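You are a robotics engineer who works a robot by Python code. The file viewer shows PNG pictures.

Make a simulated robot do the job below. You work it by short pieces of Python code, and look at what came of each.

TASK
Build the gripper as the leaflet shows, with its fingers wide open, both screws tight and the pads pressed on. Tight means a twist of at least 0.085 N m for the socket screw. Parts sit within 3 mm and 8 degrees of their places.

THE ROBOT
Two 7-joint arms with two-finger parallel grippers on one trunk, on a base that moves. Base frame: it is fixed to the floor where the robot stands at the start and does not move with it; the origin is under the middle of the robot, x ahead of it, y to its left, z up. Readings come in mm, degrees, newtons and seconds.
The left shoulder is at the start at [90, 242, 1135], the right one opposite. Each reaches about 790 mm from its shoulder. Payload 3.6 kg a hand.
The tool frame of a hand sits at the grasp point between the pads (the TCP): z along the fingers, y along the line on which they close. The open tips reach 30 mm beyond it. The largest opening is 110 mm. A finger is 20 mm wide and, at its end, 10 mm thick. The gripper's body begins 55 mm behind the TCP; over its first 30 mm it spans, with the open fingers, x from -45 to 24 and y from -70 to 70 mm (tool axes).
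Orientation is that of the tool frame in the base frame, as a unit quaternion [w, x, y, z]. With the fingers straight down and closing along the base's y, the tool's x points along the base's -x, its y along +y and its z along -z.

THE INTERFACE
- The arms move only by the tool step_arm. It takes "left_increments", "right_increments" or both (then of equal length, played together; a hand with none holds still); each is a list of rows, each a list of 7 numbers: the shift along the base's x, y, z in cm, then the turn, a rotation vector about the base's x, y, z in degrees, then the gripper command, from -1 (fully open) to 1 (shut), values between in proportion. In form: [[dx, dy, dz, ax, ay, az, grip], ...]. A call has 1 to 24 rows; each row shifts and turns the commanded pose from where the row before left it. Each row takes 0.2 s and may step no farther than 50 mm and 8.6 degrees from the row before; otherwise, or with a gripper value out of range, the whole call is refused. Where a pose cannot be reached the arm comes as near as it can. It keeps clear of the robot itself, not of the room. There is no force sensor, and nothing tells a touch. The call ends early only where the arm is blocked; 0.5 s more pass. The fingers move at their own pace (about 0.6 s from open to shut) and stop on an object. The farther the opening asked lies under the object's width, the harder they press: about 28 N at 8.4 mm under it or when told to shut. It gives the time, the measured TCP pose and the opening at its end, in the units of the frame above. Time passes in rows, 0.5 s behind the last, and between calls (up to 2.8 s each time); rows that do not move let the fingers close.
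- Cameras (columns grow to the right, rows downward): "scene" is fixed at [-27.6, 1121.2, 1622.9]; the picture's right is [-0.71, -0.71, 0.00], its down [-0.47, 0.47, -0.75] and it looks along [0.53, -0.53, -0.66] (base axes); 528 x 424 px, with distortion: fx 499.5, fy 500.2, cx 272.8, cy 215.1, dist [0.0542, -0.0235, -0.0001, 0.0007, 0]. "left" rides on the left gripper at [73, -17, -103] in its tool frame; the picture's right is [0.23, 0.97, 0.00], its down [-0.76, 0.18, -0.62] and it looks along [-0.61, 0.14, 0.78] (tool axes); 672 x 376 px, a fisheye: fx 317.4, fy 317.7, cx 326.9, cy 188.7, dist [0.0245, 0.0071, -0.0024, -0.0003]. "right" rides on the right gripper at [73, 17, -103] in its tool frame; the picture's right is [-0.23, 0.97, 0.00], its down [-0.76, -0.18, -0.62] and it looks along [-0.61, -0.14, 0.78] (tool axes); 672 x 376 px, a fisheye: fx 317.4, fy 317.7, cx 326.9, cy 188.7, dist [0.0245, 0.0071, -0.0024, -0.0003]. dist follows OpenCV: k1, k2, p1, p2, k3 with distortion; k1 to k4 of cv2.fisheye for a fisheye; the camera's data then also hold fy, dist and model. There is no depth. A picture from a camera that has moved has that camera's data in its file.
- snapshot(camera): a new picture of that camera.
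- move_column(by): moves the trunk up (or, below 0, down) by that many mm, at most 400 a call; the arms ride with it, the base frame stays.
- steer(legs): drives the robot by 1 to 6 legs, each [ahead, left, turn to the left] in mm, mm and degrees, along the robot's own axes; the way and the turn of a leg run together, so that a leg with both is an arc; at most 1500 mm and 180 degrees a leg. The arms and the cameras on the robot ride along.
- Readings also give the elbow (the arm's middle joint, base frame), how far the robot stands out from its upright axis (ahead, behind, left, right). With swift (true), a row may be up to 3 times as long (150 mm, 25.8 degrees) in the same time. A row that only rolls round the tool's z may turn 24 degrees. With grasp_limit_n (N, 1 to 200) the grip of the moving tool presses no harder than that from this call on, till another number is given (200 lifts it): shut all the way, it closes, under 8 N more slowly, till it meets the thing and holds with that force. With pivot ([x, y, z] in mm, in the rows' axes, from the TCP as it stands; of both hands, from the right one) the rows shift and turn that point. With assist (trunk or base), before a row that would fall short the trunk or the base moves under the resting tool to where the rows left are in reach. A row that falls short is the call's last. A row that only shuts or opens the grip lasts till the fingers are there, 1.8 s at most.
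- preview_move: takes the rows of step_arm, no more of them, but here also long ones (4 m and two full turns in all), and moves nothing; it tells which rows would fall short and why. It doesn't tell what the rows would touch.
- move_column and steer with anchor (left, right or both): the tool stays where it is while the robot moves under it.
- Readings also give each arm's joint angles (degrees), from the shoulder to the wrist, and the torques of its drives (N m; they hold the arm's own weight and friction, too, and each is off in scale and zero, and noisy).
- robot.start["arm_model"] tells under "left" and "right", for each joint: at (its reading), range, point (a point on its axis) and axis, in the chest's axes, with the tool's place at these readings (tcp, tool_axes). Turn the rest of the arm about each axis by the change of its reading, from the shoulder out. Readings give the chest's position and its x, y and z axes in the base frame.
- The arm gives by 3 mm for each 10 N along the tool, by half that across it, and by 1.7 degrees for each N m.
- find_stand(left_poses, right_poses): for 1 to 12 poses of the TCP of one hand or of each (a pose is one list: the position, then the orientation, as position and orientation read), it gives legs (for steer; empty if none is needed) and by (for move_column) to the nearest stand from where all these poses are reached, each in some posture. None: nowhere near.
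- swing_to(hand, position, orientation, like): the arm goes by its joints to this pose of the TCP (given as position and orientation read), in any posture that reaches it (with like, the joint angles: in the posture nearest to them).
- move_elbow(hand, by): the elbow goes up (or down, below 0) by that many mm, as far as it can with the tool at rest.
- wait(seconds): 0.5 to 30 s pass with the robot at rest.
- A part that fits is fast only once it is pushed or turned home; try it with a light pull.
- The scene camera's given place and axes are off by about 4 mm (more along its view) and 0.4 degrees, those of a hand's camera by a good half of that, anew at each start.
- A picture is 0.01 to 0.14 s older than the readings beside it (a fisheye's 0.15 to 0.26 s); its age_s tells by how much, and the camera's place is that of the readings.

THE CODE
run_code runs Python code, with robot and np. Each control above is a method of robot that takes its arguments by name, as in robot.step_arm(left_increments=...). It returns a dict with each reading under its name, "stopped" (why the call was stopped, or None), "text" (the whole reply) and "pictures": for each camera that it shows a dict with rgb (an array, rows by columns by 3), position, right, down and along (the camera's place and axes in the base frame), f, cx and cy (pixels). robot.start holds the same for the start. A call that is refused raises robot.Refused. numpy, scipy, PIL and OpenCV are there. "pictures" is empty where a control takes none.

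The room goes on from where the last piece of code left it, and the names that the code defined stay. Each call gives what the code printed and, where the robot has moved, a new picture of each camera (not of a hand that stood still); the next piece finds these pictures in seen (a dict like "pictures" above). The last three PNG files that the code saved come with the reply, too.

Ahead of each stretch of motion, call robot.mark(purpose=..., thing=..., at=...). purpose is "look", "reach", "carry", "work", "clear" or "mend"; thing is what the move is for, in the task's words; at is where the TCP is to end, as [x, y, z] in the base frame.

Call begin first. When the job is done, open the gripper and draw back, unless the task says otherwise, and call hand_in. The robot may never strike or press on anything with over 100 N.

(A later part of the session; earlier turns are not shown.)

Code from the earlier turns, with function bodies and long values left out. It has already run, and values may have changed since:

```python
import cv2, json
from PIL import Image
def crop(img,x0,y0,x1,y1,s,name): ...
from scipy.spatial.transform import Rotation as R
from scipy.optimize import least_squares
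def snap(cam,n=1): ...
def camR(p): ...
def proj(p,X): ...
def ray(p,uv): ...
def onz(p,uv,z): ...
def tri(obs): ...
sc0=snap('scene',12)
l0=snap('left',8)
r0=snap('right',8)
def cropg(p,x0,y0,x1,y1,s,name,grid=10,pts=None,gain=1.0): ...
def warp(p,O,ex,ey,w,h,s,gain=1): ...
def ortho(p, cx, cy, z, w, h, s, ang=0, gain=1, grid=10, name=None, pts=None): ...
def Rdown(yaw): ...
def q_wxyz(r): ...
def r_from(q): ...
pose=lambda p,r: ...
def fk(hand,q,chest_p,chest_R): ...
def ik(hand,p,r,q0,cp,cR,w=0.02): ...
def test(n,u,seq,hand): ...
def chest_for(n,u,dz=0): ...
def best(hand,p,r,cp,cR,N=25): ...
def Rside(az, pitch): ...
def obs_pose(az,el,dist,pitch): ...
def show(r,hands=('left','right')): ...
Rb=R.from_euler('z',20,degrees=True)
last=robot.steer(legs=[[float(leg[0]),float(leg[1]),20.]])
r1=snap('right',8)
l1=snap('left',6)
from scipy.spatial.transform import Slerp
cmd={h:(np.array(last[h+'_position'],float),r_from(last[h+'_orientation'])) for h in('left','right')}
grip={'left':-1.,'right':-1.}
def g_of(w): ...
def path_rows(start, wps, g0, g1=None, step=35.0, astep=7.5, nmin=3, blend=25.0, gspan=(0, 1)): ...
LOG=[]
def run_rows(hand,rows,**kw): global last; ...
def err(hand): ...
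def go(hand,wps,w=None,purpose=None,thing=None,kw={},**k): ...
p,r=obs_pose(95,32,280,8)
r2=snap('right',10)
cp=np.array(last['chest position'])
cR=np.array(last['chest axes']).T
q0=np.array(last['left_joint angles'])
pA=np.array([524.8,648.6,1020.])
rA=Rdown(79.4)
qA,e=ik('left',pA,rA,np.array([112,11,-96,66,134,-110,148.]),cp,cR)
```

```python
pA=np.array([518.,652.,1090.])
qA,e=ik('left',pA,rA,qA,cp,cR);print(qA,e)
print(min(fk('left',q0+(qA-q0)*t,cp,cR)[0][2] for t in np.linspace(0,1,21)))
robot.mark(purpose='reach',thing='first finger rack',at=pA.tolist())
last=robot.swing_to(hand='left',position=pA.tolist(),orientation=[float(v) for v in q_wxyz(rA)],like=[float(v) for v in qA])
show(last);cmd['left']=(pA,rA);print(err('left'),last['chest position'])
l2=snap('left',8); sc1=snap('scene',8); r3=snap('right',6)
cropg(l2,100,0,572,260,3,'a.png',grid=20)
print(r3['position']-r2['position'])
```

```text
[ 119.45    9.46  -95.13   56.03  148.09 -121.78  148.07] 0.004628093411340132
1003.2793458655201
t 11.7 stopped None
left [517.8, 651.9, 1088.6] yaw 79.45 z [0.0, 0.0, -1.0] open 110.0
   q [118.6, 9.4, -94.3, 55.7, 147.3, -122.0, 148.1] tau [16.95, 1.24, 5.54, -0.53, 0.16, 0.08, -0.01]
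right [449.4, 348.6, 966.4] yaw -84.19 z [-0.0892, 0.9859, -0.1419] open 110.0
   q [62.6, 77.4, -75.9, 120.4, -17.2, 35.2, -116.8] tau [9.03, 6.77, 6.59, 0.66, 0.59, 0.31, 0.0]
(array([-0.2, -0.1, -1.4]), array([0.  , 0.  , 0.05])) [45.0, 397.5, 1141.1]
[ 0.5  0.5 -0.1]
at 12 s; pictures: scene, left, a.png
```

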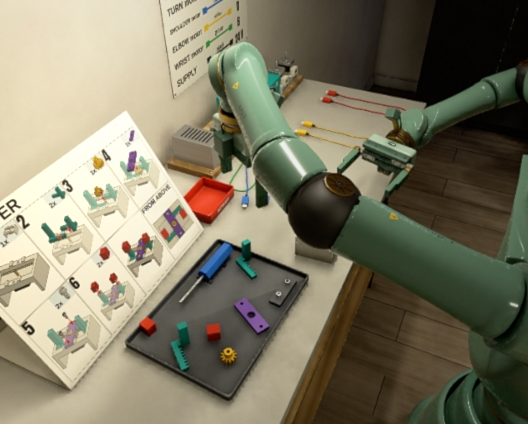

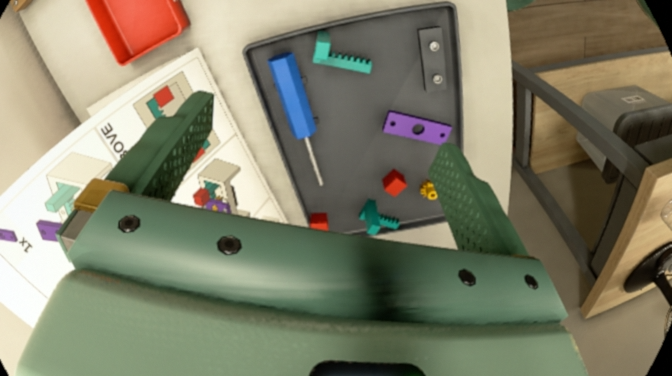

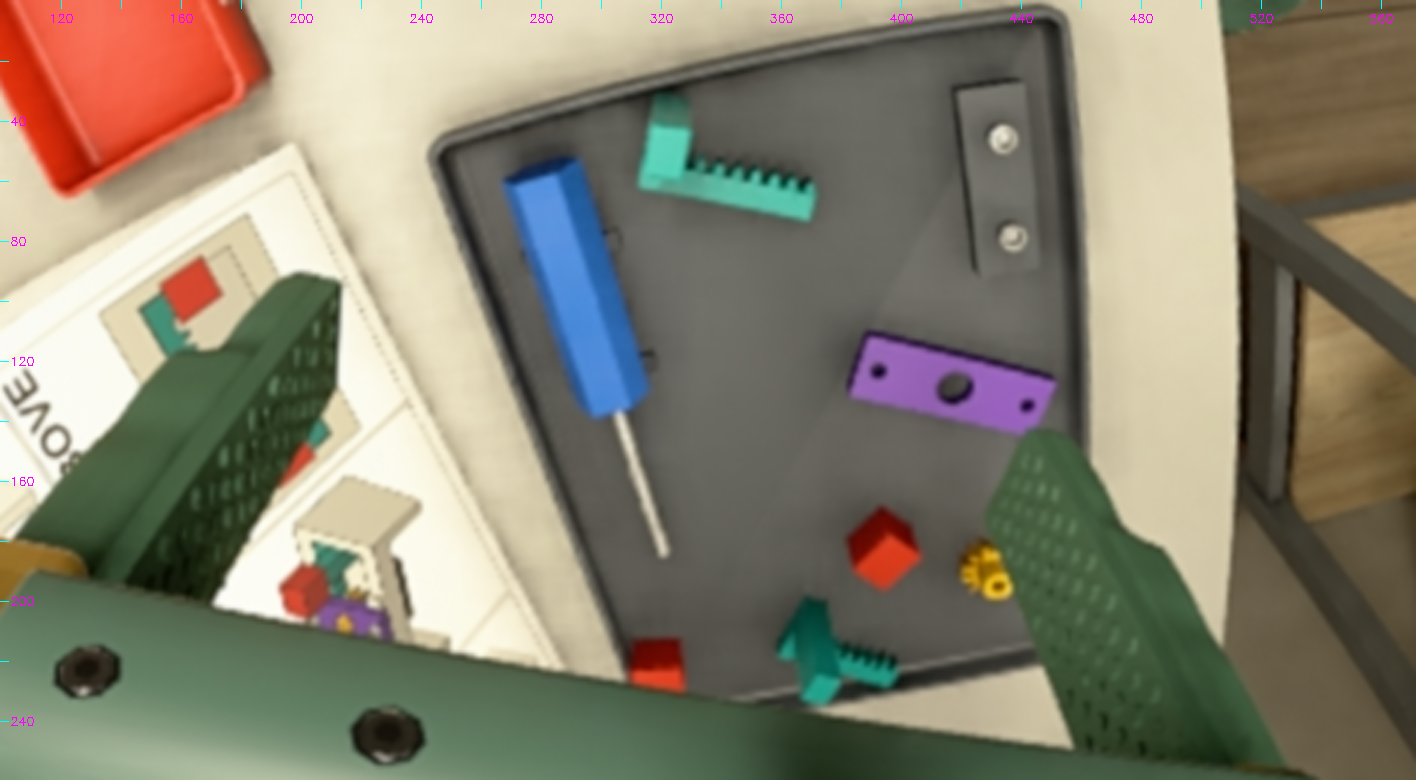

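```python
def blob(p,uv,rad=4,dark=True,ch=None):
    img=p['f32'].mean(2) if ch is None else p['f32']@np.array(ch,np.float32)
    u,v=uv
    for it in range(4):
        x0,y0=int(round(u)),int(round(v)); rr=int(np.ceil(rad))+2
        Y,X=np.mgrid[y0-rr:y0+rr+1,x0-rr:x0+rr+1]; W=img[Y,X]; d=np.hypot(X-u,Y-v)
        bg=np.median(W[(d>rad-.5)&(d<rad+1)]); w=(bg-W) if dark else (W-bg)
        w=np.where(d<=rad,w,0); w=np.clip(w-0.25*w.max(),0,None)
        u,v=(w*X).sum()/w.sum(),(w*Y).sum()/w.sum()
    return (float(u),float(v))
V={'sc0':(sc0,'scene',0),'l0':(l0,'left',0),'r0':(r0,'right',0),'r1':(r1,'right',1),'l1':(l1,'left',1),'r2':(r2,'right',1),'l2':(l2,'left',1)}
O=[]
def ob(v,name,uv,rad=None,sig=None,**k):
    if rad: uv=blob(V[v][0],uv,rad,**k)
    O.append((v,name,np.array(uv,float),sig or (0.2 if rad else 0.5)))
ob('sc0','holeR',(335.9,226.9),2.5);ob('l0','holeR',(322.8,146.8),3.5);ob('r0','holeR',(617.7,19.2),3);ob('r1','holeR',(256.6,89.5),4);ob('r2','holeR',(320.4,107.3),4.5)
ob('sc0','holeF',(306.4,219.7),2.5);ob('l0','holeF',(333.0,187.1),3);ob('r0','holeF',(624.6,55.2),3);ob('r1','holeF',(275.4,130.7),4);ob('r2','holeF',(386.4,81.1),4.5)
ob('sc0','cov1',(260.5,325.8),2.5);ob('l0','cov1',(503.8,145.3),3);ob('r1','cov1',(452.4,73.8),3.5);ob('l2','cov1',(442,134.7),3.5)
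ob('sc0','cov2',(241.2,302.9),2.5);ob('r1','cov2',(434.3,111.5),3.5);ob('l2','cov2',(392.3,123.2),3.5)
ob('sc0','scr1',(286.8,280.3));ob('r1','scr1',(377.4,86.4));ob('l2','scr1',(433.9,45.8))
ob('sc0','scr2',(278,293));ob('r1','scr2',(403.4,83.4));ob('l2','scr2',(437.2,78.7));ob('l0','scr2',(461.5,150.8))
ob('sc0','gear',(227.7,351));ob('l0','gear',(546,160));ob('r1','gear',(504.4,85.6));ob('l2','gear',(432.3,194.7))
ob('sc0','postA',(245.5,241.7));ob('l0','postA',(415.3,225.8));ob('r1','postA',(369.3,166.7));ob('l2','postA',(321.8,50.2))
ob('sc0','postB',(181.3,324.7));ob('l0','postB',(543,211.8));ob('l2','postB',(373,229.3))
ob('sc0','pad1',(212.7,327.7));ob('l0','pad1',(525.2,184.8))
ob('sc0','tip',(179.5,301.8));ob('l2','tip',(320.8,184.8))
CAM0={'left':np.array([73,-17,-103.]),'right':np.array([73,17,-103.])}
CAL={'left':np.zeros(6),'right':np.zeros(6),'scene':np.zeros(6)}
def adj(p,c,d=np.zeros(6),b=None):
    # c: mount error in camera axes; d: pose error in base axes
    M=camR(p); U,_,Vt=np.linalg.svd(M); M=U@Vt
    pos=np.array(p['position'])+c[:3]@M+d[:3]
    M=R.from_rotvec(np.radians(c[3:])).as_matrix().T@M@R.from_rotvec(np.radians(d[3:])).as_matrix().T
    if b is not None:
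        Q=R.from_euler('z',b[2],degrees=True).as_matrix(); pos=Q@pos+[b[0],b[1],0]; M=M@Q.T
    q=dict(p);q['position']=pos;q['right'],q['down'],q['along']=M; return q
def bundle(verbose=True,sp=0.5,sr=0.12):
    global PT,VA,BOFF
    names=sorted({o[1] for o in O}); names=[n for n in names if sum(o[1]==n for o in O)>1]; vs=list(V)
    X0=np.array([tri([(V[o[0]][0],o[2]) for o in O if o[1]==n])[0] for n in names])
    byv={v:[o for o in O if o[0]==v and o[1] in names] for v in vs}
    def unpack(x):
        c={'left':x[0:6],'right':x[6:12],'scene':x[12:18]};b=x[18:21];d=x[21:21+6*len(vs)].reshape(-1,6);X=x[21+6*len(vs):].reshape(-1,3);return c,b,d,X
    def cams(c,b,d): return {v:adj(V[v][0],c[V[v][1]],d[i],b if (V[v][2]==0 and V[v][1]!='scene') else None) for i,v in enumerate(vs)}
    def f(x):
        c,b,d,X=unpack(x);res=[];A=cams(c,b,d)
        for v in vs:
            if byv[v]:
                uv=proj(A[v],X[[names.index(o[1]) for o in byv[v]]]);res.append(((uv-[o[2] for o in byv[v]])/np.array([o[3] for o in byv[v]])[:,None]).ravel())
        for h in('left','right'): res+= [c[h][:3]/[2,2,3],c[h][3:]/.25]
        res+=[c['scene'][:3]/[4,4,7],c['scene'][3:]/.4,b/[2,2,.2],(d/[sp,sp,sp,sr,sr,sr]).ravel()]
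        return np.concatenate(res)
    s=least_squares(f,np.r_[np.zeros(21+6*len(vs)),X0.ravel()],loss='soft_l1',f_scale=2)
    c,b,d,X=unpack(s.x);CAL.update(c);PT=dict(zip(names,X));VA=cams(c,b,d);BOFF=b
    cov=np.linalg.inv(s.jac.T@s.jac);sd=np.sqrt(np.diag(cov))
    print('cost',s.cost,len(s.fun)-len(s.x));print({k:np.round(v,2).tolist() for k,v in c.items()},b,'sdL',sd[:6])
    if verbose:
        for i,v in enumerate(vs): print(v,d[i],[ (o[1],np.round(proj(VA[v],PT[o[1]])[0]-o[2],1).tolist()) for o in byv[v] if np.abs(proj(VA[v],PT[o[1]])[0]-o[2]).max()>.5])
    for i,n in enumerate(names): print(n,X[i],sd[21+6*len(vs)+3*i:][:3])
bundle()
```

```text
cost 7.70006088703976 45
{'left': [-0.36, 1.34, -0.94, -0.15, 0.05, -0.1], 'right': [0.75, 0.99, 0.36, -0.1, 0.2, -0.01], 'scene': [0.35, -0.85, 2.32, 0.24, 0.07, -0.19]} [ 0.14 -0.31 -0.02] sdL [1.21 1.35 1.83 0.19 0.18 0.17]
sc0 [ 0.01 -0.02  0.   -0.03 -0.    0.01] []
l0 [ 0.1   0.    0.   -0.02 -0.04  0.  ] [('scr2', [-0.8, 0.6])]
r0 [-0.09 -0.02 -0.02 -0.01  0.03  0.04] []
r1 [ 0.04  0.15  0.    0.07 -0.02 -0.01] []
l1 [-0.  0.  0.  0. -0. -0.] []
r2 [-0.06 -0.06 -0.06 -0.02  0.    0.02] []
l2 [ 0.   -0.05  0.07 -0.01  0.02  0.02] []
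cov1 [376.88 745.42 872.84] [0.92 1.29 1.68]
cov2 [440.   735.55 872.84] [0.94 1.28 1.67]
gear [372.33 827.16 885.62] [1.07 1.55 1.89]
holeF [482.52 507.67 913.26] [0.94 1.24 1.33]
holeR [424.68 480.52 913.17] [0.92 1.22 1.32]
pad1 [425.05 815.88 888.05] [1.29 1.63 2.04]
postA [523.07 646.18 916.49] [1.02 1.25 1.68]
postB [450.13 861.62 916.35] [1.17 1.72 1.86]
scr1 [412.57 639.7  882.57] [0.94 1.24 1.75]
scr2 [401.87 674.67 882.05] [0.94 1.26 1.72]
tip [517.77 820.27 882.51] [1.27 1.68 1.99]
at 12 s; pictures: none, as the robot has not moved
```

```python
go('left',[(np.array([523.1,646.2,962.]),Rdown(79.4))],w=34,purpose='reach',thing='first finger rack')
l3=snap('left',10); r4=snap('right',8)
cropg(l3,270,50,450,190,7,'a.png')
cropg(r4,290,0,460,90,7,'b.png')
ortho(adj(l3,CAL['left']),523.1,646.2,874,130,80,10,ang=79.4,name='c.png');
```

```text
t 14.2 stopped None
left [524.4, 646.9, 963.6] yaw 79.38 z [-0.0018, -0.0041, -1.0] open 33.6
   q [105.6, 11.0, -95.3, 61.6, 130.2, -106.8, 143.5] tau [17.26, -0.04, 6.17, 0.58, 0.19, 0.03, 0.02]
   err [1.3 0.7 1.6] [-0.23  0.1  -0.02]
at 14 s; pictures: scene, left, a.png, b.png, c.png
```

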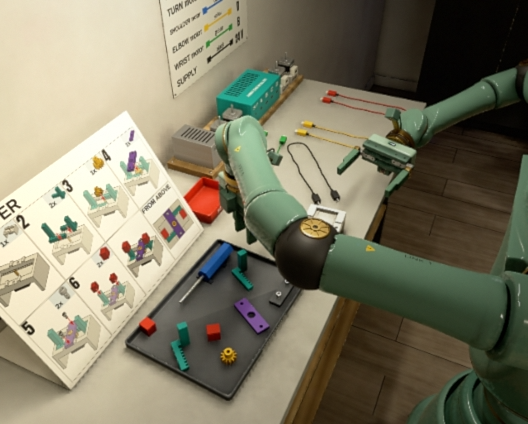

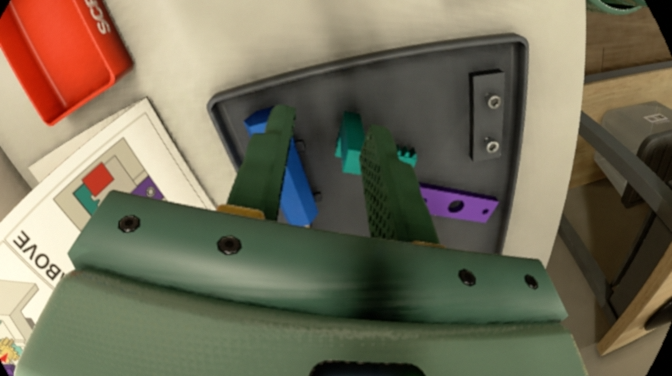

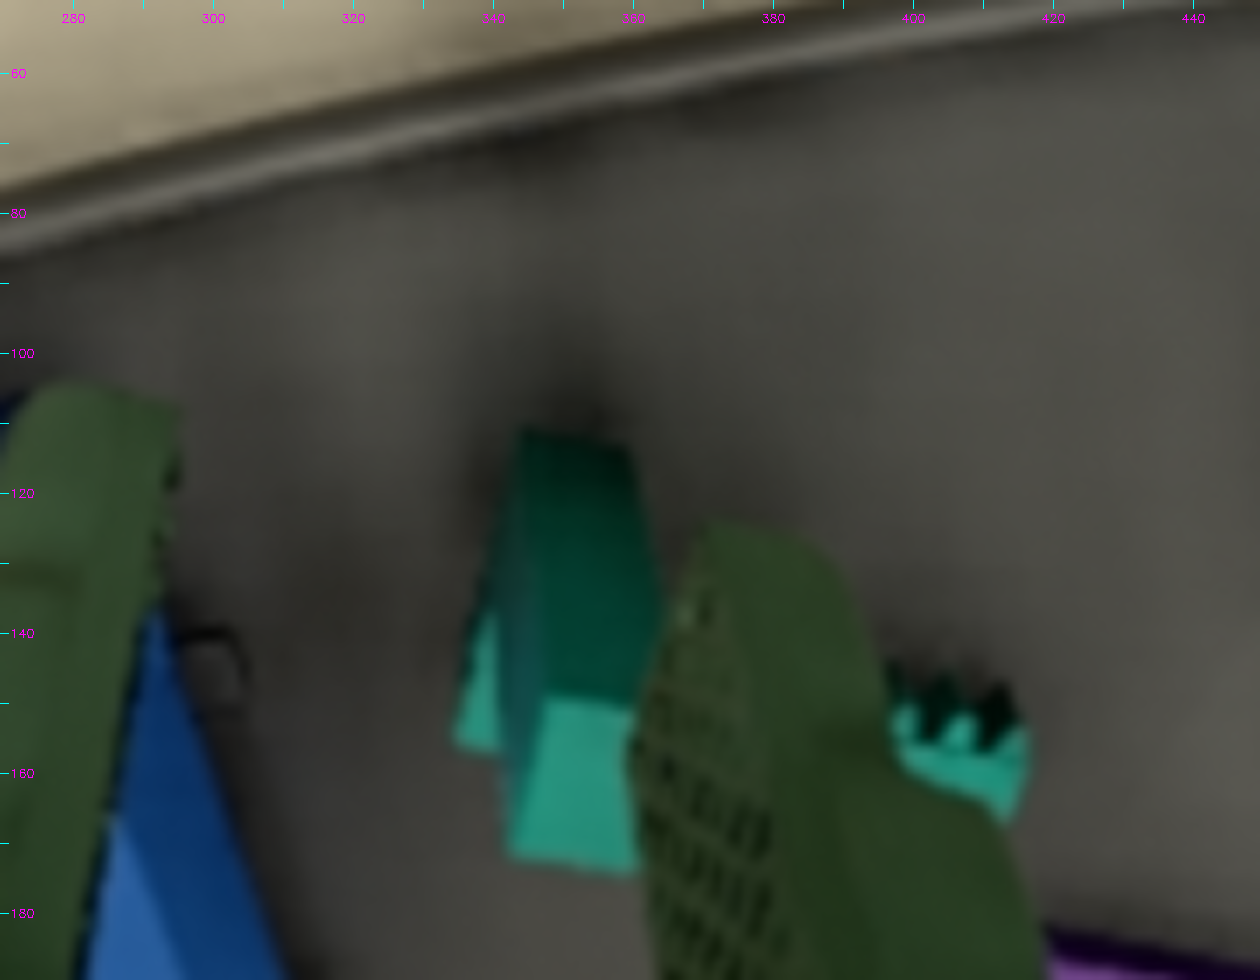

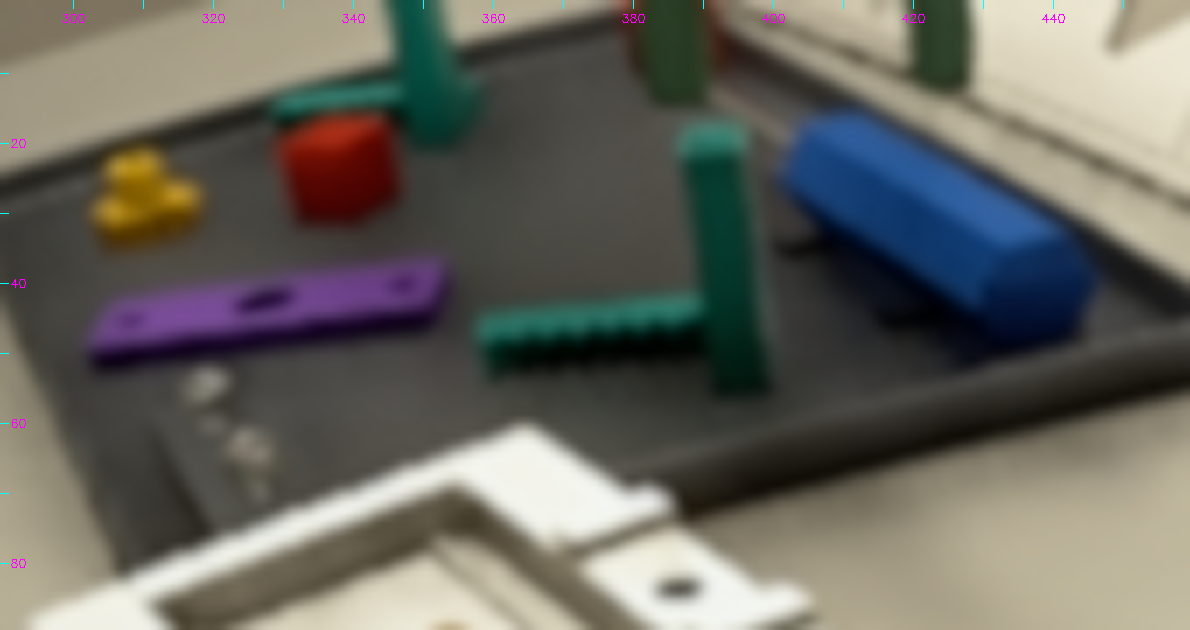

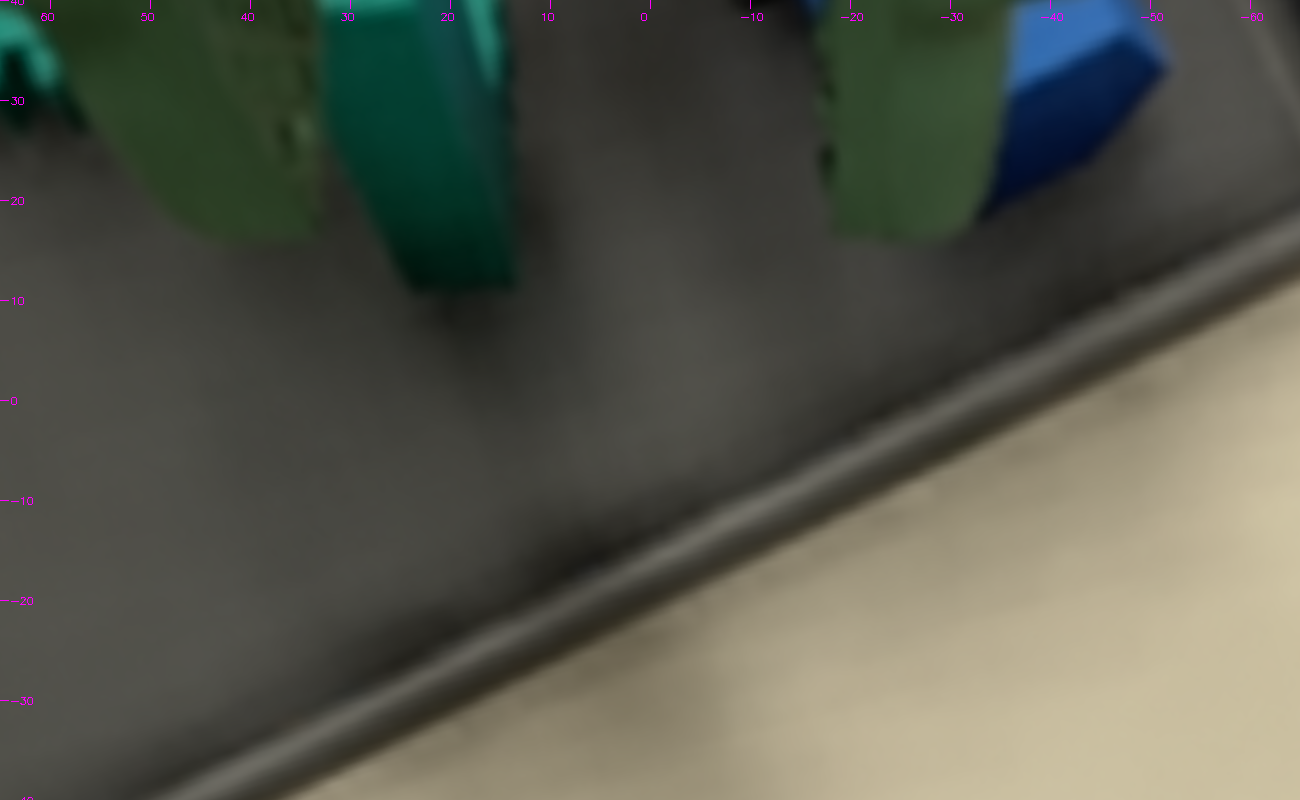

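```python
print({k:v for k,v in l3.items() if k not in('rgb','f32')})
a3=adj(l3,CAL['left']);a4=adj(r4,CAL['right'])
for n in ('postA','scr1','scr2','cov1'): print(n,proj(a3,PT[n]),proj(a4,PT[n]),proj(VA['l2'],PT[n]))
tp=np.array(last['left_position']);tr=r_from(last['left_orientation'])
tips=tp+tr.apply([[10,17,30],[10,-17,30],[-10,17,30],[-10,-17,30]])
print(proj(a3,tips),proj(a4,tips),proj(VA['sc0'],tips))
print(last['text'])
print(fk('left',last['left_joint angles'],np.array(last['chest position']),np.array(last['chest axes']).T)[0])
sc2=snap('scene',6)
cropg(sc2,200,170,300,290,8,'a.png',pts=proj(VA['sc0'],tips))
cropg(l3,420,60,540,240,5,'b.png',pts=proj(a3,[PT['scr1'],PT['scr2'],PT['cov1']]));
```

```text
{'position': array([ 526.9,  572.5, 1065.5]), 'right': array([-1.  , -0.05, -0.  ]), 'down': array([-0.04,  0.78,  0.62]), 'along': array([-0.03,  0.62, -0.79]), 'f': 317.4, 'cx': 326.9, 'cy': 188.7, 'fy': 317.7, 'dist': array([ 0.02,  0.01, -0.  , -0.  ]), 'model': 'fisheye', 'age_s': 0.203, 'reading': {'stopped': None, 'text': 'taken', 'taken': ''}}
postA [[328.44 119.52]] [[406.54  22.84]] [[321.59  50.17]]
scr1 [[493.48 101.81]] [[324.6  62.2]] [[433.89  45.68]]
scr2 [[491.52 146.78]] [[318.6   53.45]] [[437.3   78.94]]
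cov1 [[484.68 210.83]] [[307.96  44.19]] [[442.02 134.78]]
[[365.89 125.74]
 [294.66 110.4 ]
 [354.17 160.06]
 [287.44 146.7 ]] [[391.59  12.98]
 [420.17  11.2 ]
 [392.59   8.3 ]
 [419.95   6.56]] [[253.56 237.92]
 [244.52 228.27]
 [244.99 241.91]
 [236.05 232.1 ]]
t: 14.2
left_position: [524.4, 646.9, 963.6]
left_orientation: [-0.002, -0.639, 0.77, -0.001]
left_opening: 33.6
left_joint angles: [105.6, 11.0, -95.3, 61.6, 130.2, -106.8, 143.5]
left_joint torques: [17.26, -0.04, 6.17, 0.58, 0.19, 0.03, 0.02]
left_elbow: [260.7, 766.3, 1156.4]
right_position: [449.4, 348.4, 966.5]
right_orientation: [-0.483, 0.51, 0.558, 0.443]
right_opening: 110.0
right_joint angles: [62.6, 77.4, -75.9, 120.4, -17.2, 35.2, -116.8]
right_joint torques: [9.04, 6.22, 6.69, 0.58, 0.62, 0.3, -0.03]
right_elbow: [324.8, -74.5, 1083.4]
left joints allow a turn about the tool's z of: [340.0, -50.0]
trunk travel left (down, up): [-252.0, 511.0]
robot x, y, heading: [-22.2, 375.8, 20.5]
stands out: [667.0, 298.0, 342.0, 608.0]
chest position: [44.9, 397.4, 1141.1]
chest axes: [[0.9209, 0.3388, -0.1925], [-0.3453, 0.9385, 0.0001], [0.1807, 0.0664, 0.9813]]
[524.26 647.05 963.71]
at 14 s; pictures: a.png, b.png
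```

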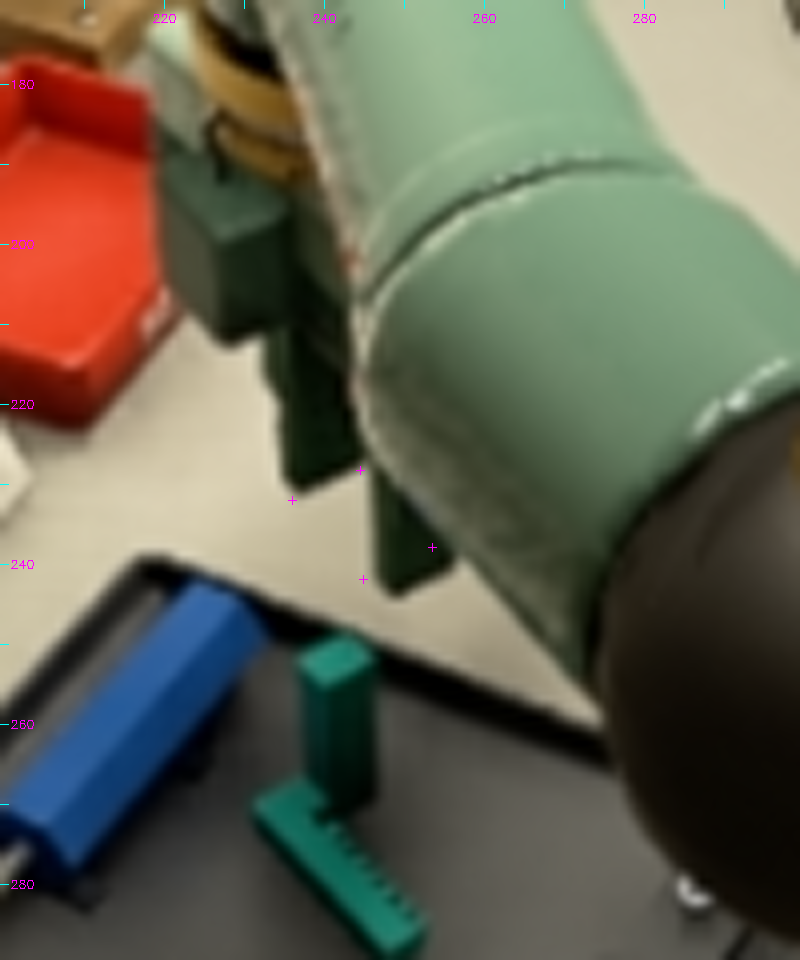

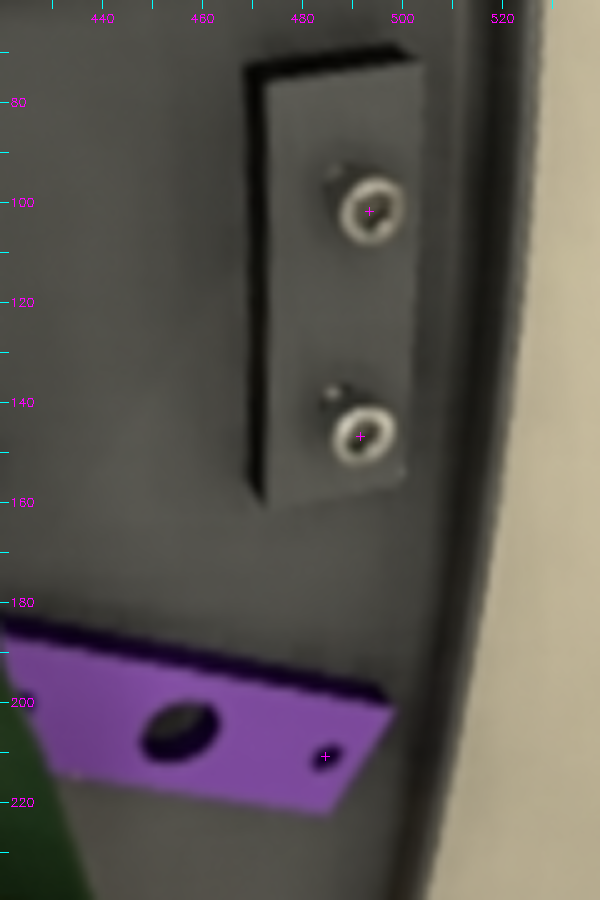

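```python
O[:]=[o for o in O]
V['l3']=(l3,'left',1);V['r4']=(r4,'right',1)
ob('l3','scr1',(493.9,101.6),sig=.3);ob('l3','scr2',(492.1,146.6),sig=.3);ob('l3','cov1',(484.7,210.8),4.5)
ob('r4','holeR',(320.4,107.3),4.5);ob('r4','holeF',(386.4,81.1),4.5);ob('r4','scr1',(325,63),sig=.7);ob('r4','scr2',(319,54),sig=.7)
bundle(False)
print(tri([(VA['sc0'],(241.7,251.7)),(VA['r4'],(391.2,19.3))]))
print(onz(VA['l3'],[(347.4,148.9),(342.4,171.9),(360.6,174.3)],916.5))
ortho(VA['l2'],498,660,874,90,50,14,ang=79.4,name='a.png')
ortho(VA['l3'],498,680,874,90,50,14,ang=79.4,name='b.png',gain=1.5)
cropg(sc2,220,240,270,300,16,'c.png',gain=1.3);
```

```text
cost 10.686416530892554 59
{'left': [-0.49, 1.58, -0.54, -0.08, 0.1, -0.07], 'right': [0.69, 0.72, 0.32, -0.12, 0.2, -0.01], 'scene': [0.56, -1.09, 3.72, 0.2, 0.06, -0.18]} [ 0.08 -0.49 -0.02] sdL [1.12 1.13 1.78 0.18 0.18 0.16]
cov1 [376.77 745.46 872.89] [0.84 1.22 1.44]
cov2 [439.85 735.57 872.82] [0.83 1.21 1.47]
gear [372.24 827.09 885.7 ] [1.   1.46 1.66]
holeF [482.55 507.68 912.59] [0.81 1.17 1.21]
holeR [424.79 480.57 912.52] [0.82 1.15 1.21]
pad1 [424.92 815.79 888.1 ] [1.21 1.54 1.84]
postA [522.93 646.26 916.26] [0.91 1.2  1.57]
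postB [450.04 861.44 916.35] [1.07 1.59 1.66]
scr1 [412.39 639.7  882.53] [0.83 1.14 1.39]
scr2 [401.67 674.56 882.16] [0.83 1.16 1.39]
tip [517.58 820.13 882.44] [1.13 1.56 1.83]
(array([506.45, 671.81, 916.56]), [array([0., 0.]), array([ 0.1, -0.1])])
[[511.69 663.76 916.5 ]
 [513.27 679.44 916.5 ]
 [502.48 680.62 916.5 ]]
at 14 s; pictures: a.png, b.png, c.png
```

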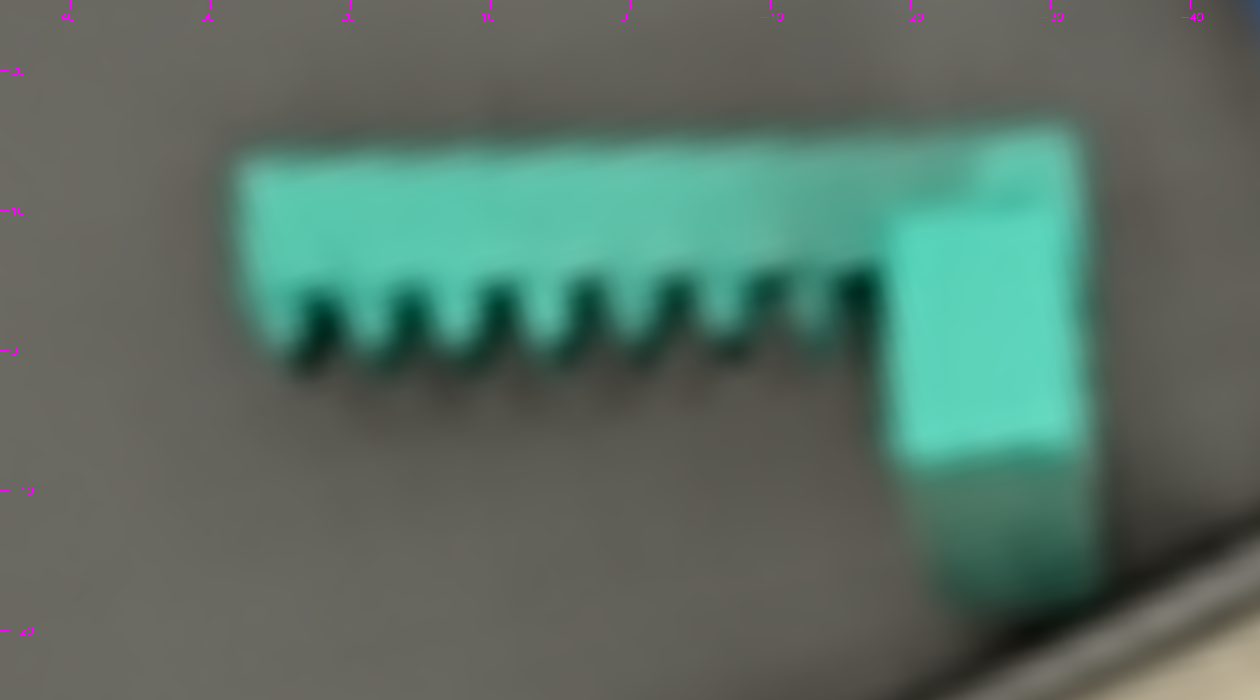

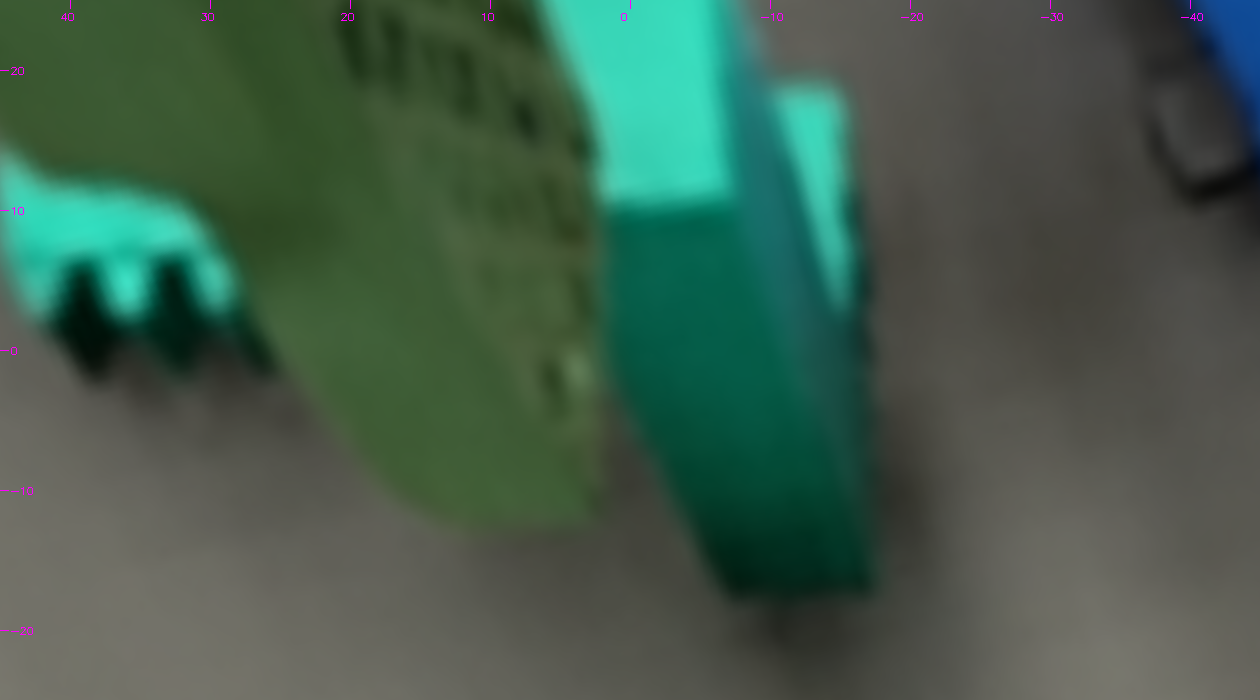

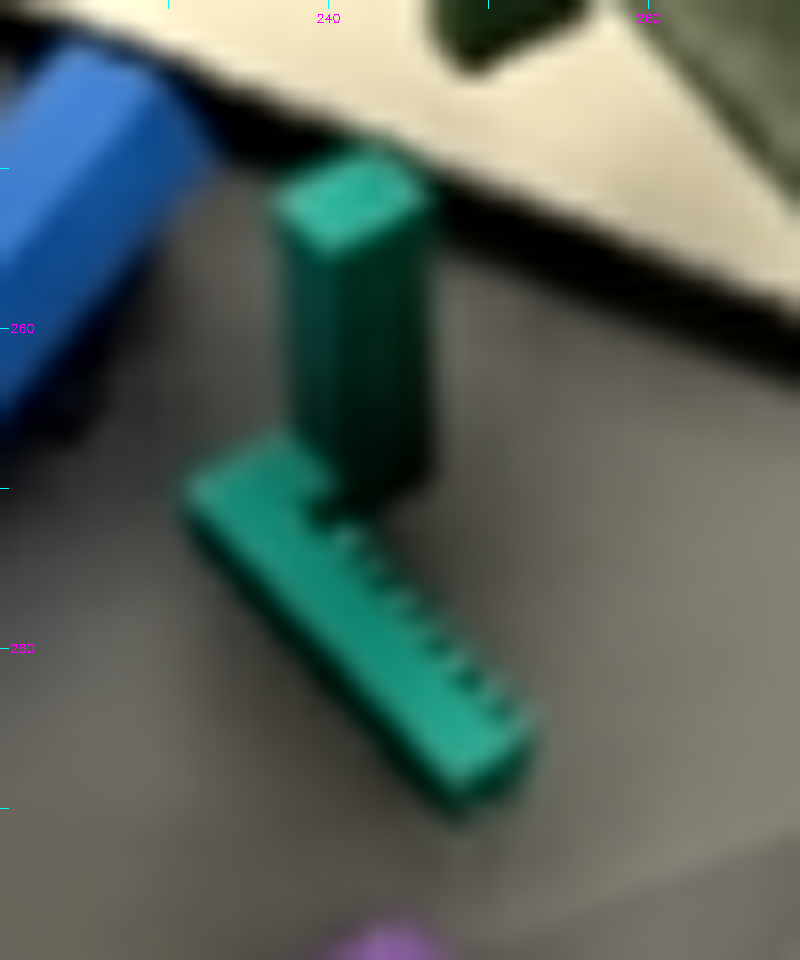

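```python
from scipy.ndimage import map_coordinates, gaussian_filter1d
def T6(x): return np.array(x[:3],float),R.from_euler('ZYX',[x[3],x[4],x[5]],degrees=True).as_matrix()
def box(T,lo,hi): return (T[0],T[1],np.array(lo,float),np.array(hi,float))
def occluded(C,X,boxes,eps=0.25):
    out=np.zeros(len(X),bool)
    for (o,M,lo,hi) in boxes:
        c=(C-o)@M; d=(X-C)@M; d=np.where(np.abs(d)<1e-9,1e-9,d)
        t1=(lo+eps-c)/d;t2=(hi-eps-c)/d
        tn=np.minimum(t1,t2).max(1);tf=np.maximum(t1,t2).min(1)
        out|=(tn<tf)&(tn<1)&(tf>0)
    return out
def hand_boxes(p,r,w,m=1.5):
    T=(np.array(p,float),r.as_matrix()); B=[]
    for s in(1,-1):
        for (t,z0,z1,xw) in [(10,10,30,10),(15,-55,10,11.5)]:
            y=sorted([s*(w/2-m/2),s*(w/2+t+m)]);B.append(box(T,(-xw-m,y[0],z0),(xw+m,y[1],z1+m)))
    B.append(box(T,(-45,-72,-85),(26,72,-54)));return B
def hb(hand='left',rd=None):
    rd=rd or last; return hand_boxes(rd[hand+'_position'],r_from(rd[hand+'_orientation']),rd[hand+'_opening'])
def loop(pts): return [(pts[i],pts[(i+1)%len(pts)]) for i in range(len(pts))]
def circ(c,r,n=24): return loop([(c[0]+r*np.cos(a),c[1]+r*np.sin(a),c[2]) for a in np.arange(n)*2*np.pi/n])
def xf(T,segs): return np.array(segs,float)@T[1].T+T[0]
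def samples(p,segs,boxes,sp=1.5):
    uv=proj(p,segs.reshape(-1,3)).reshape(-1,2,2); L=np.linalg.norm(uv[:,1]-uv[:,0],axis=1)
    I=[];Tt=[]
    for i,l in enumerate(L):
        m=min(1.5/max(l,1e-6),.5) if l>6 else .5
        n=max(1,int(l*(1-2*m)/sp)+1); I+=[i]*n; Tt+=list(np.linspace(m,1-m,n))
    I=np.array(I);Tt=np.array(Tt)[:,None]
    X=segs[I,0]*(1-Tt)+segs[I,1]*Tt
    u=proj(p,X);u2=proj(p,X+(segs[I,1]-segs[I,0])*1e-3);d=u2-u;d/=np.linalg.norm(d,axis=1,keepdims=True)+1e-12
    h,w=p['rgb'].shape[:2]
    ok=~occluded(p['position'],X,boxes)&(u[:,0]>4)&(u[:,0]<w-5)&(u[:,1]>4)&(u[:,1]<h-5)&(L[I]>0.5)
    return I[ok],Tt[ok],u[ok],np.c_[-d[:,1],d[:,0]][ok]
def find_edges(p,u,n,w,thr):
    s=np.arange(-w-1,w+1.01,.125); G=u[:,None,:]+s[None,:,None]*n[:,None,:]
    prof=np.stack([map_coordinates(p['f32'][...,c],[G[...,1],G[...,0]],order=3,mode='nearest') for c in range(3)],-1)
    g=np.linalg.norm(gaussian_filter1d(prof,4,axis=1,order=1,mode='nearest'),axis=2)*8
    pk=np.zeros_like(g);pk[:,1:-1]=np.where((g[:,1:-1]>=g[:,2:])&(g[:,1:-1]>g[:,:-2]),g[:,1:-1],0);pk[:,np.abs(s)>w]=0
    k=(pk*np.exp(-.5*(s/w)**2)).argmax(1);mag=pk[np.arange(len(k)),k]
    return s[k],mag,mag>thr
def edgefit(views,model,x0,prior,ws=(3,2,1.3,1.0),thr=7,verbose=True):
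    # views: list of (pic, extra occluders[, key]); model(x,key)->(segs,boxes); prior: sigma per parameter (0: fixed)
    x0=np.array(x0,float);x=x0.copy();prior=np.array(prior,float);fr=prior>0
    for w in ws:
        D=[]
        for v in views:
            p=v[0];key=v[2] if len(v)>2 else None
            segs,bx=model(x,key);I,Tt,u,n=samples(p,segs,bx+v[1])
            if len(I)==0: continue
            s,mag,ok=find_edges(p,u,n,w,thr)
            D.append((p,key,I[ok],Tt[ok],(u+s[:,None]*n)[ok],n[ok],np.clip(mag[ok]/25,.3,1)))
        def f(y):
            z=x.copy();z[fr]=y;res=[]
            for p,key,I,Tt,e,n,wt in D:
                segs,_=model(z,key);X=segs[I,0]*(1-Tt)+segs[I,1]*Tt
                res.append(((proj(p,X)-e)*n).sum(1)*wt/.5)
            return np.concatenate(res+[(y-x0[fr])/prior[fr]])
        s=least_squares(f,x[fr],loss='cauchy',f_scale=1.,x_scale=1.,diff_step=None);x[fr]=s.x
    sd=np.zeros(len(x));sd[fr]=np.sqrt(np.diag(np.linalg.pinv(s.jac.T@s.jac)))
    if verbose: print('n',[len(d[2]) for d in D],'mad px %.2f'%(np.median(np.abs(s.fun))*.5),'\n x',x,'\n sd',sd)
    return x
def overlay(p,segs,boxes,name,s=7,pad=10,gain=1.,rect=None):
    I,Tt,u,n=samples(p,segs,boxes,1.0);h,w=p['rgb'].shape[:2]
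    x0,y0=np.maximum(u.min(0)-pad,0).astype(int);x1,y1=np.minimum(u.max(0)+pad,[w,h]).astype(int)
    if rect: x0,y0,x1,y1=rect
    s=int(min(s,1300/(x1-x0),1100/(y1-y0)))
    c=cropg(p,x0,y0,x1,y1,s,name,gain=gain)
    for a,b in u: cv2.circle(c,(int(round((a-x0+.5)*s-.5)),int(round((b-y0+.5)*s-.5))),1,(255,0,255),-1)
    Image.fromarray(c).save(name);return c
# rack: origin at the centre of the post's top; a toward the free end, bar on -b
RD=np.array([11,16,50,41.5,60,24,15.])
def rack_geo(T,D):
    ta,tb,H,hb_,L,bo,bi=D;a0,a1=-ta/2,ta/2;e=a0+L
    post=[(a0,-tb/2),(a1,-tb/2),(a1,tb/2),(a0,tb/2)]
    S=loop([(a,b,0) for a,b in post])+[((a,b,0),(a,b,-H if b>0 else -hb_)) for a,b in post]
    S+=[((a0,tb/2,-H),(a1,tb/2,-H)),((a0,-bo,-hb_),(e,-bo,-hb_)),((a0,-bo,-hb_),(a0,-tb/2,-hb_)),((e,-bo,-hb_),(e,-bi,-hb_)),
        ((a0,-bo,-hb_),(a0,-bo,-H)),((e,-bo,-hb_),(e,-bo,-H)),((a0,-bo,-H),(e,-bo,-H)),((a0,-bo,-H),(a0,tb/2,-H)),((a1,tb/2,-H),(a1,-tb/2,-H))]
    B=[box(T,(a0,-tb/2,-H),(a1,tb/2,0)),box(T,(a0,-bo,-H),(e,-bi+2,-hb_)),box(T,(a0,-bo,-H),(a1,0,-hb_))]
    return xf(T,S),B
def m_rack2(x,key):
    y=list(x[:3])+[x[3],0,0]
    if key=='old': y=[x[4],x[5],x[2],x[6],0,0]
    return rack_geo(T6(y),x[7:])
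scA=adj(sc2,CAL['scene'])
xr=edgefit([(VA['l3'],hb()),(scA,[]),(VA['r4'],hb()),(VA['l2'],[],'old'),(VA['r1'],[],'old'),(VA['sc0'],[],'old')],m_rack2,[506.7,672,916.4,173.5,522.9,646.3,171.5,*RD],[3]*14)
s_,b_=m_rack2(xr,None);overlay(VA['l3'],s_,b_+hb(),'a.png',10,gain=1.5)
s_,b_=m_rack2(xr,'old');overlay(VA['l2'],s_,b_,'b.png',12)
s_,b_=m_rack2(xr,None);overlay(VA['r4'],s_,b_,'c.png',14,gain=1.5);
```

```text
n [110, 71, 89, 125, 81, 71] mad px 0.18 
 x [506.69 672.36 916.33 171.03 523.06 646.37 171.57  11.44  15.1   51.38  41.65  59.87  24.09  14.97] 
 sd [0.07 0.16 0.3  0.32 0.1  0.13 0.23 0.14 0.21 0.39 0.34 0.22 0.17 3.  ]
at 14 s; pictures: a.png, b.png, c.png
```

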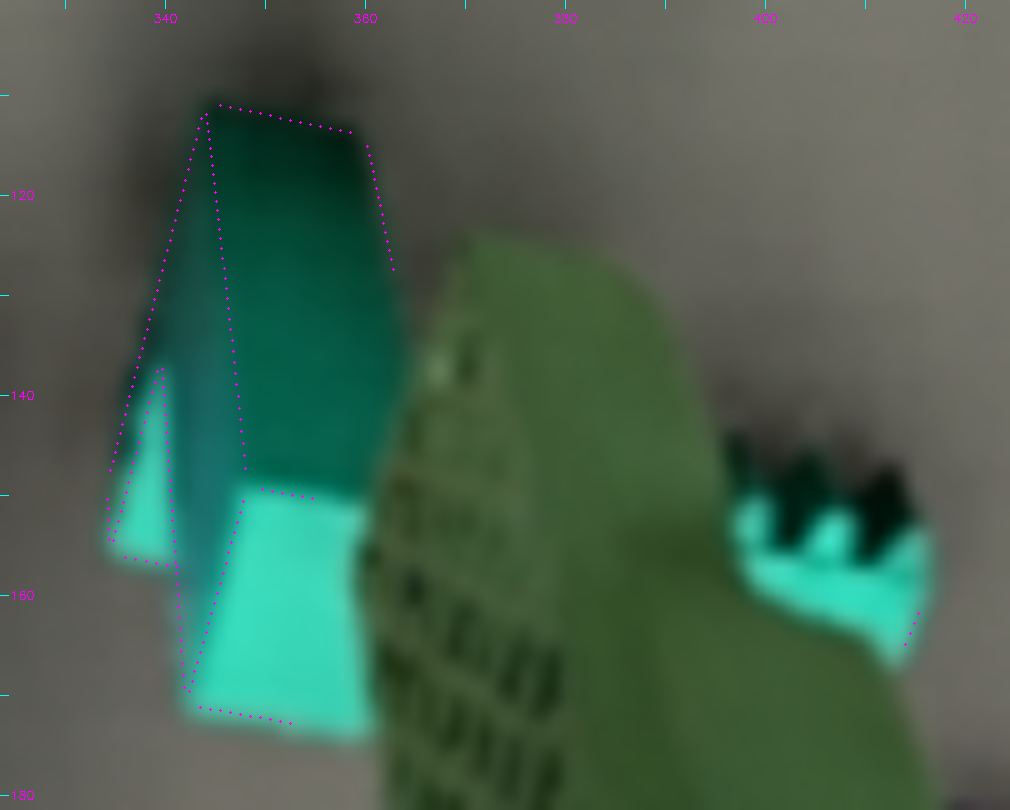

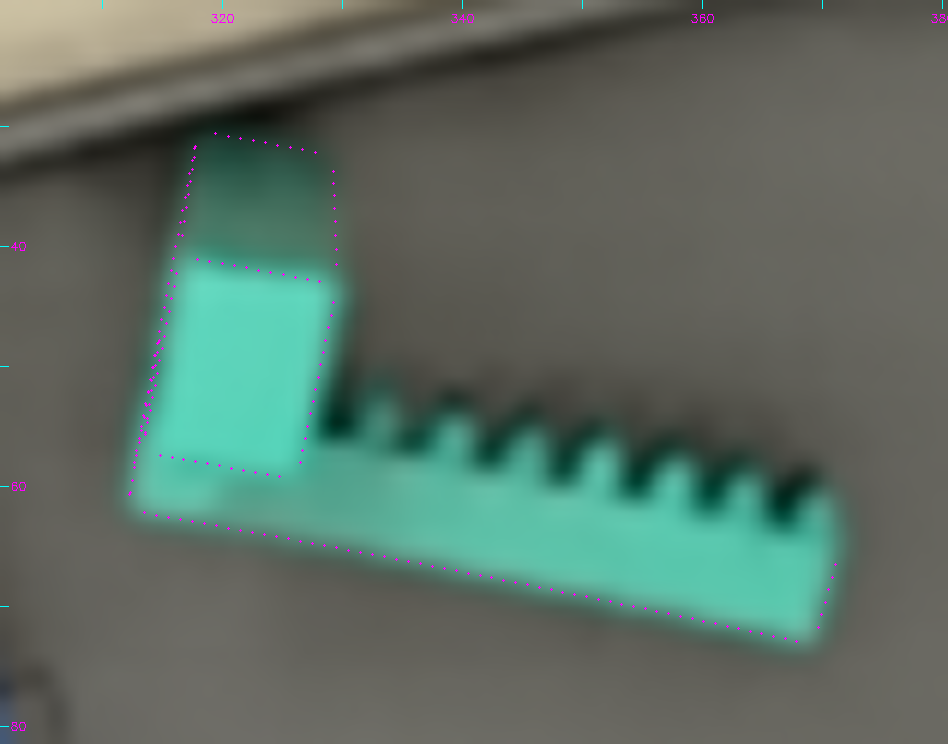

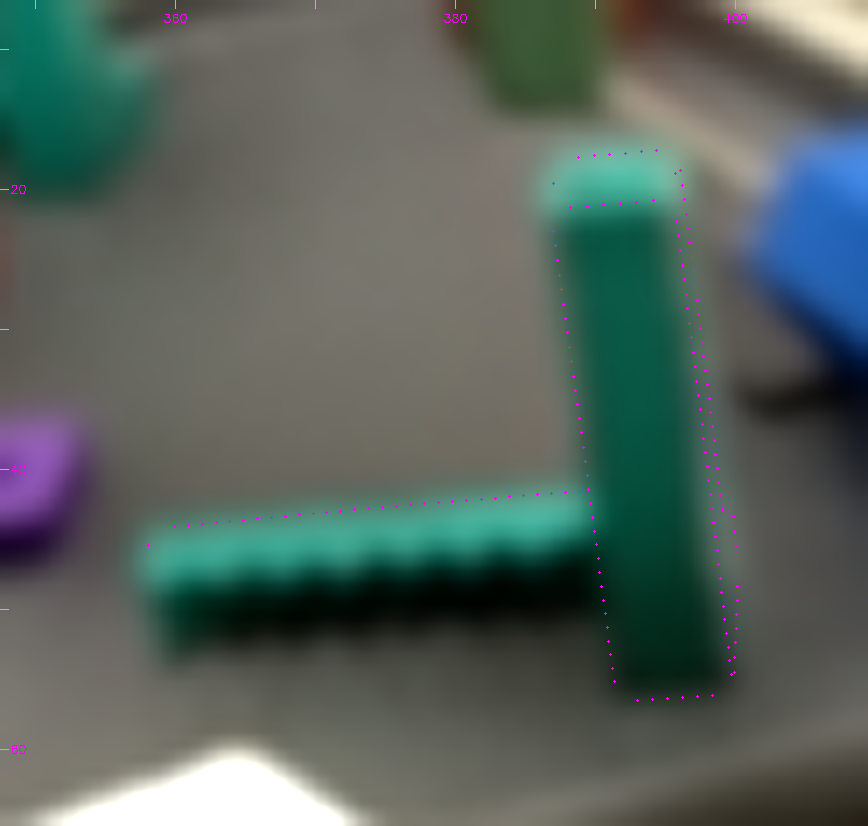

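```python
HD=np.array([40.5,57,24.3,48.5,10,50,32,2.3,13,17,3,2.5,5.,18.5])
def hous_geo(T,D,rail=True):
    ox,oy,px,py,dp,hh,hx,hr,r0_,r1_,rh,pr,ph,rx=D
    S=loop([(ox,oy,0),(-ox,oy,0),(-ox,-oy,0),(ox,-oy,0)])+loop([(px,py,0),(-px,py,0),(-px,-py,0),(px,-py,0)])+loop([(px,py,-dp),(-px,py,-dp),(-px,-py,-dp),(px,-py,-dp)])
    B=[box(T,(-ox,-oy,-dp-5),(ox,oy,-dp)),box(T,(-pr,-pr,-dp),(pr,pr,-dp+.01))]
    for s in(1,-1):
        S+=[((-ox,s*oy,-hh),(ox,s*oy,-hh)),((s*ox,-oy,0),(s*ox,-oy,-hh))]+circ((s*hx,0,0),hr,10)
        xs=sorted([s*px,s*ox]);ys=sorted([s*py,s*oy])
        B+=[box(T,(xs[0],-oy,-dp-1),(xs[1],oy,0)),box(T,(-ox,ys[0],-hh),(ox,ys[1],0))]
        for t in(1,-1):
            yy=sorted([t*r0_,t*r1_]);B.append(box(T,(xs[0],yy[0],-1),(xs[1],yy[1],rh)))
    return xf(T,S),B
def m_h(x,key): return hous_geo(T6(list(x[:4])+[0,0]),x[4:])
xh=edgefit([(VA['r1'],[]),(VA['r2'],[]),(VA['r4'],[]),(VA['sc0'],[]),(VA['r0'],[]),(VA['l0'],[])],m_h,[453.7,494.1,912.5,25.1,*HD],[3]*4+[3]*8+[0]*6,thr=10)
s_,b_=m_h(xh,None);overlay(VA['r4'],s_,b_,'a.png',9)
overlay(VA['r1'],s_,b_,'b.png',10)
ortho(VA['r4'],xh[0],xh[1],xh[2]-xh[8],130,90,9,ang=xh[3],name='c.png',grid=5);
```

```text
n [422, 507, 512, 230, 276, 276] mad px 0.21 
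 x [453.41 494.19 912.46  25.18  39.97  56.32  24.38  47.95   9.18  51.29  31.94   2.58  13.    17.     3.     2.5    5.    18.5 ] 
 sd [0.03 0.05 0.04 0.04 0.04 0.05 0.05 0.08 0.08 0.09 0.11 0.09 0.   0.   0.   0.   0.   0.  ]
at 14 s; pictures: a.png, b.png, c.png
```

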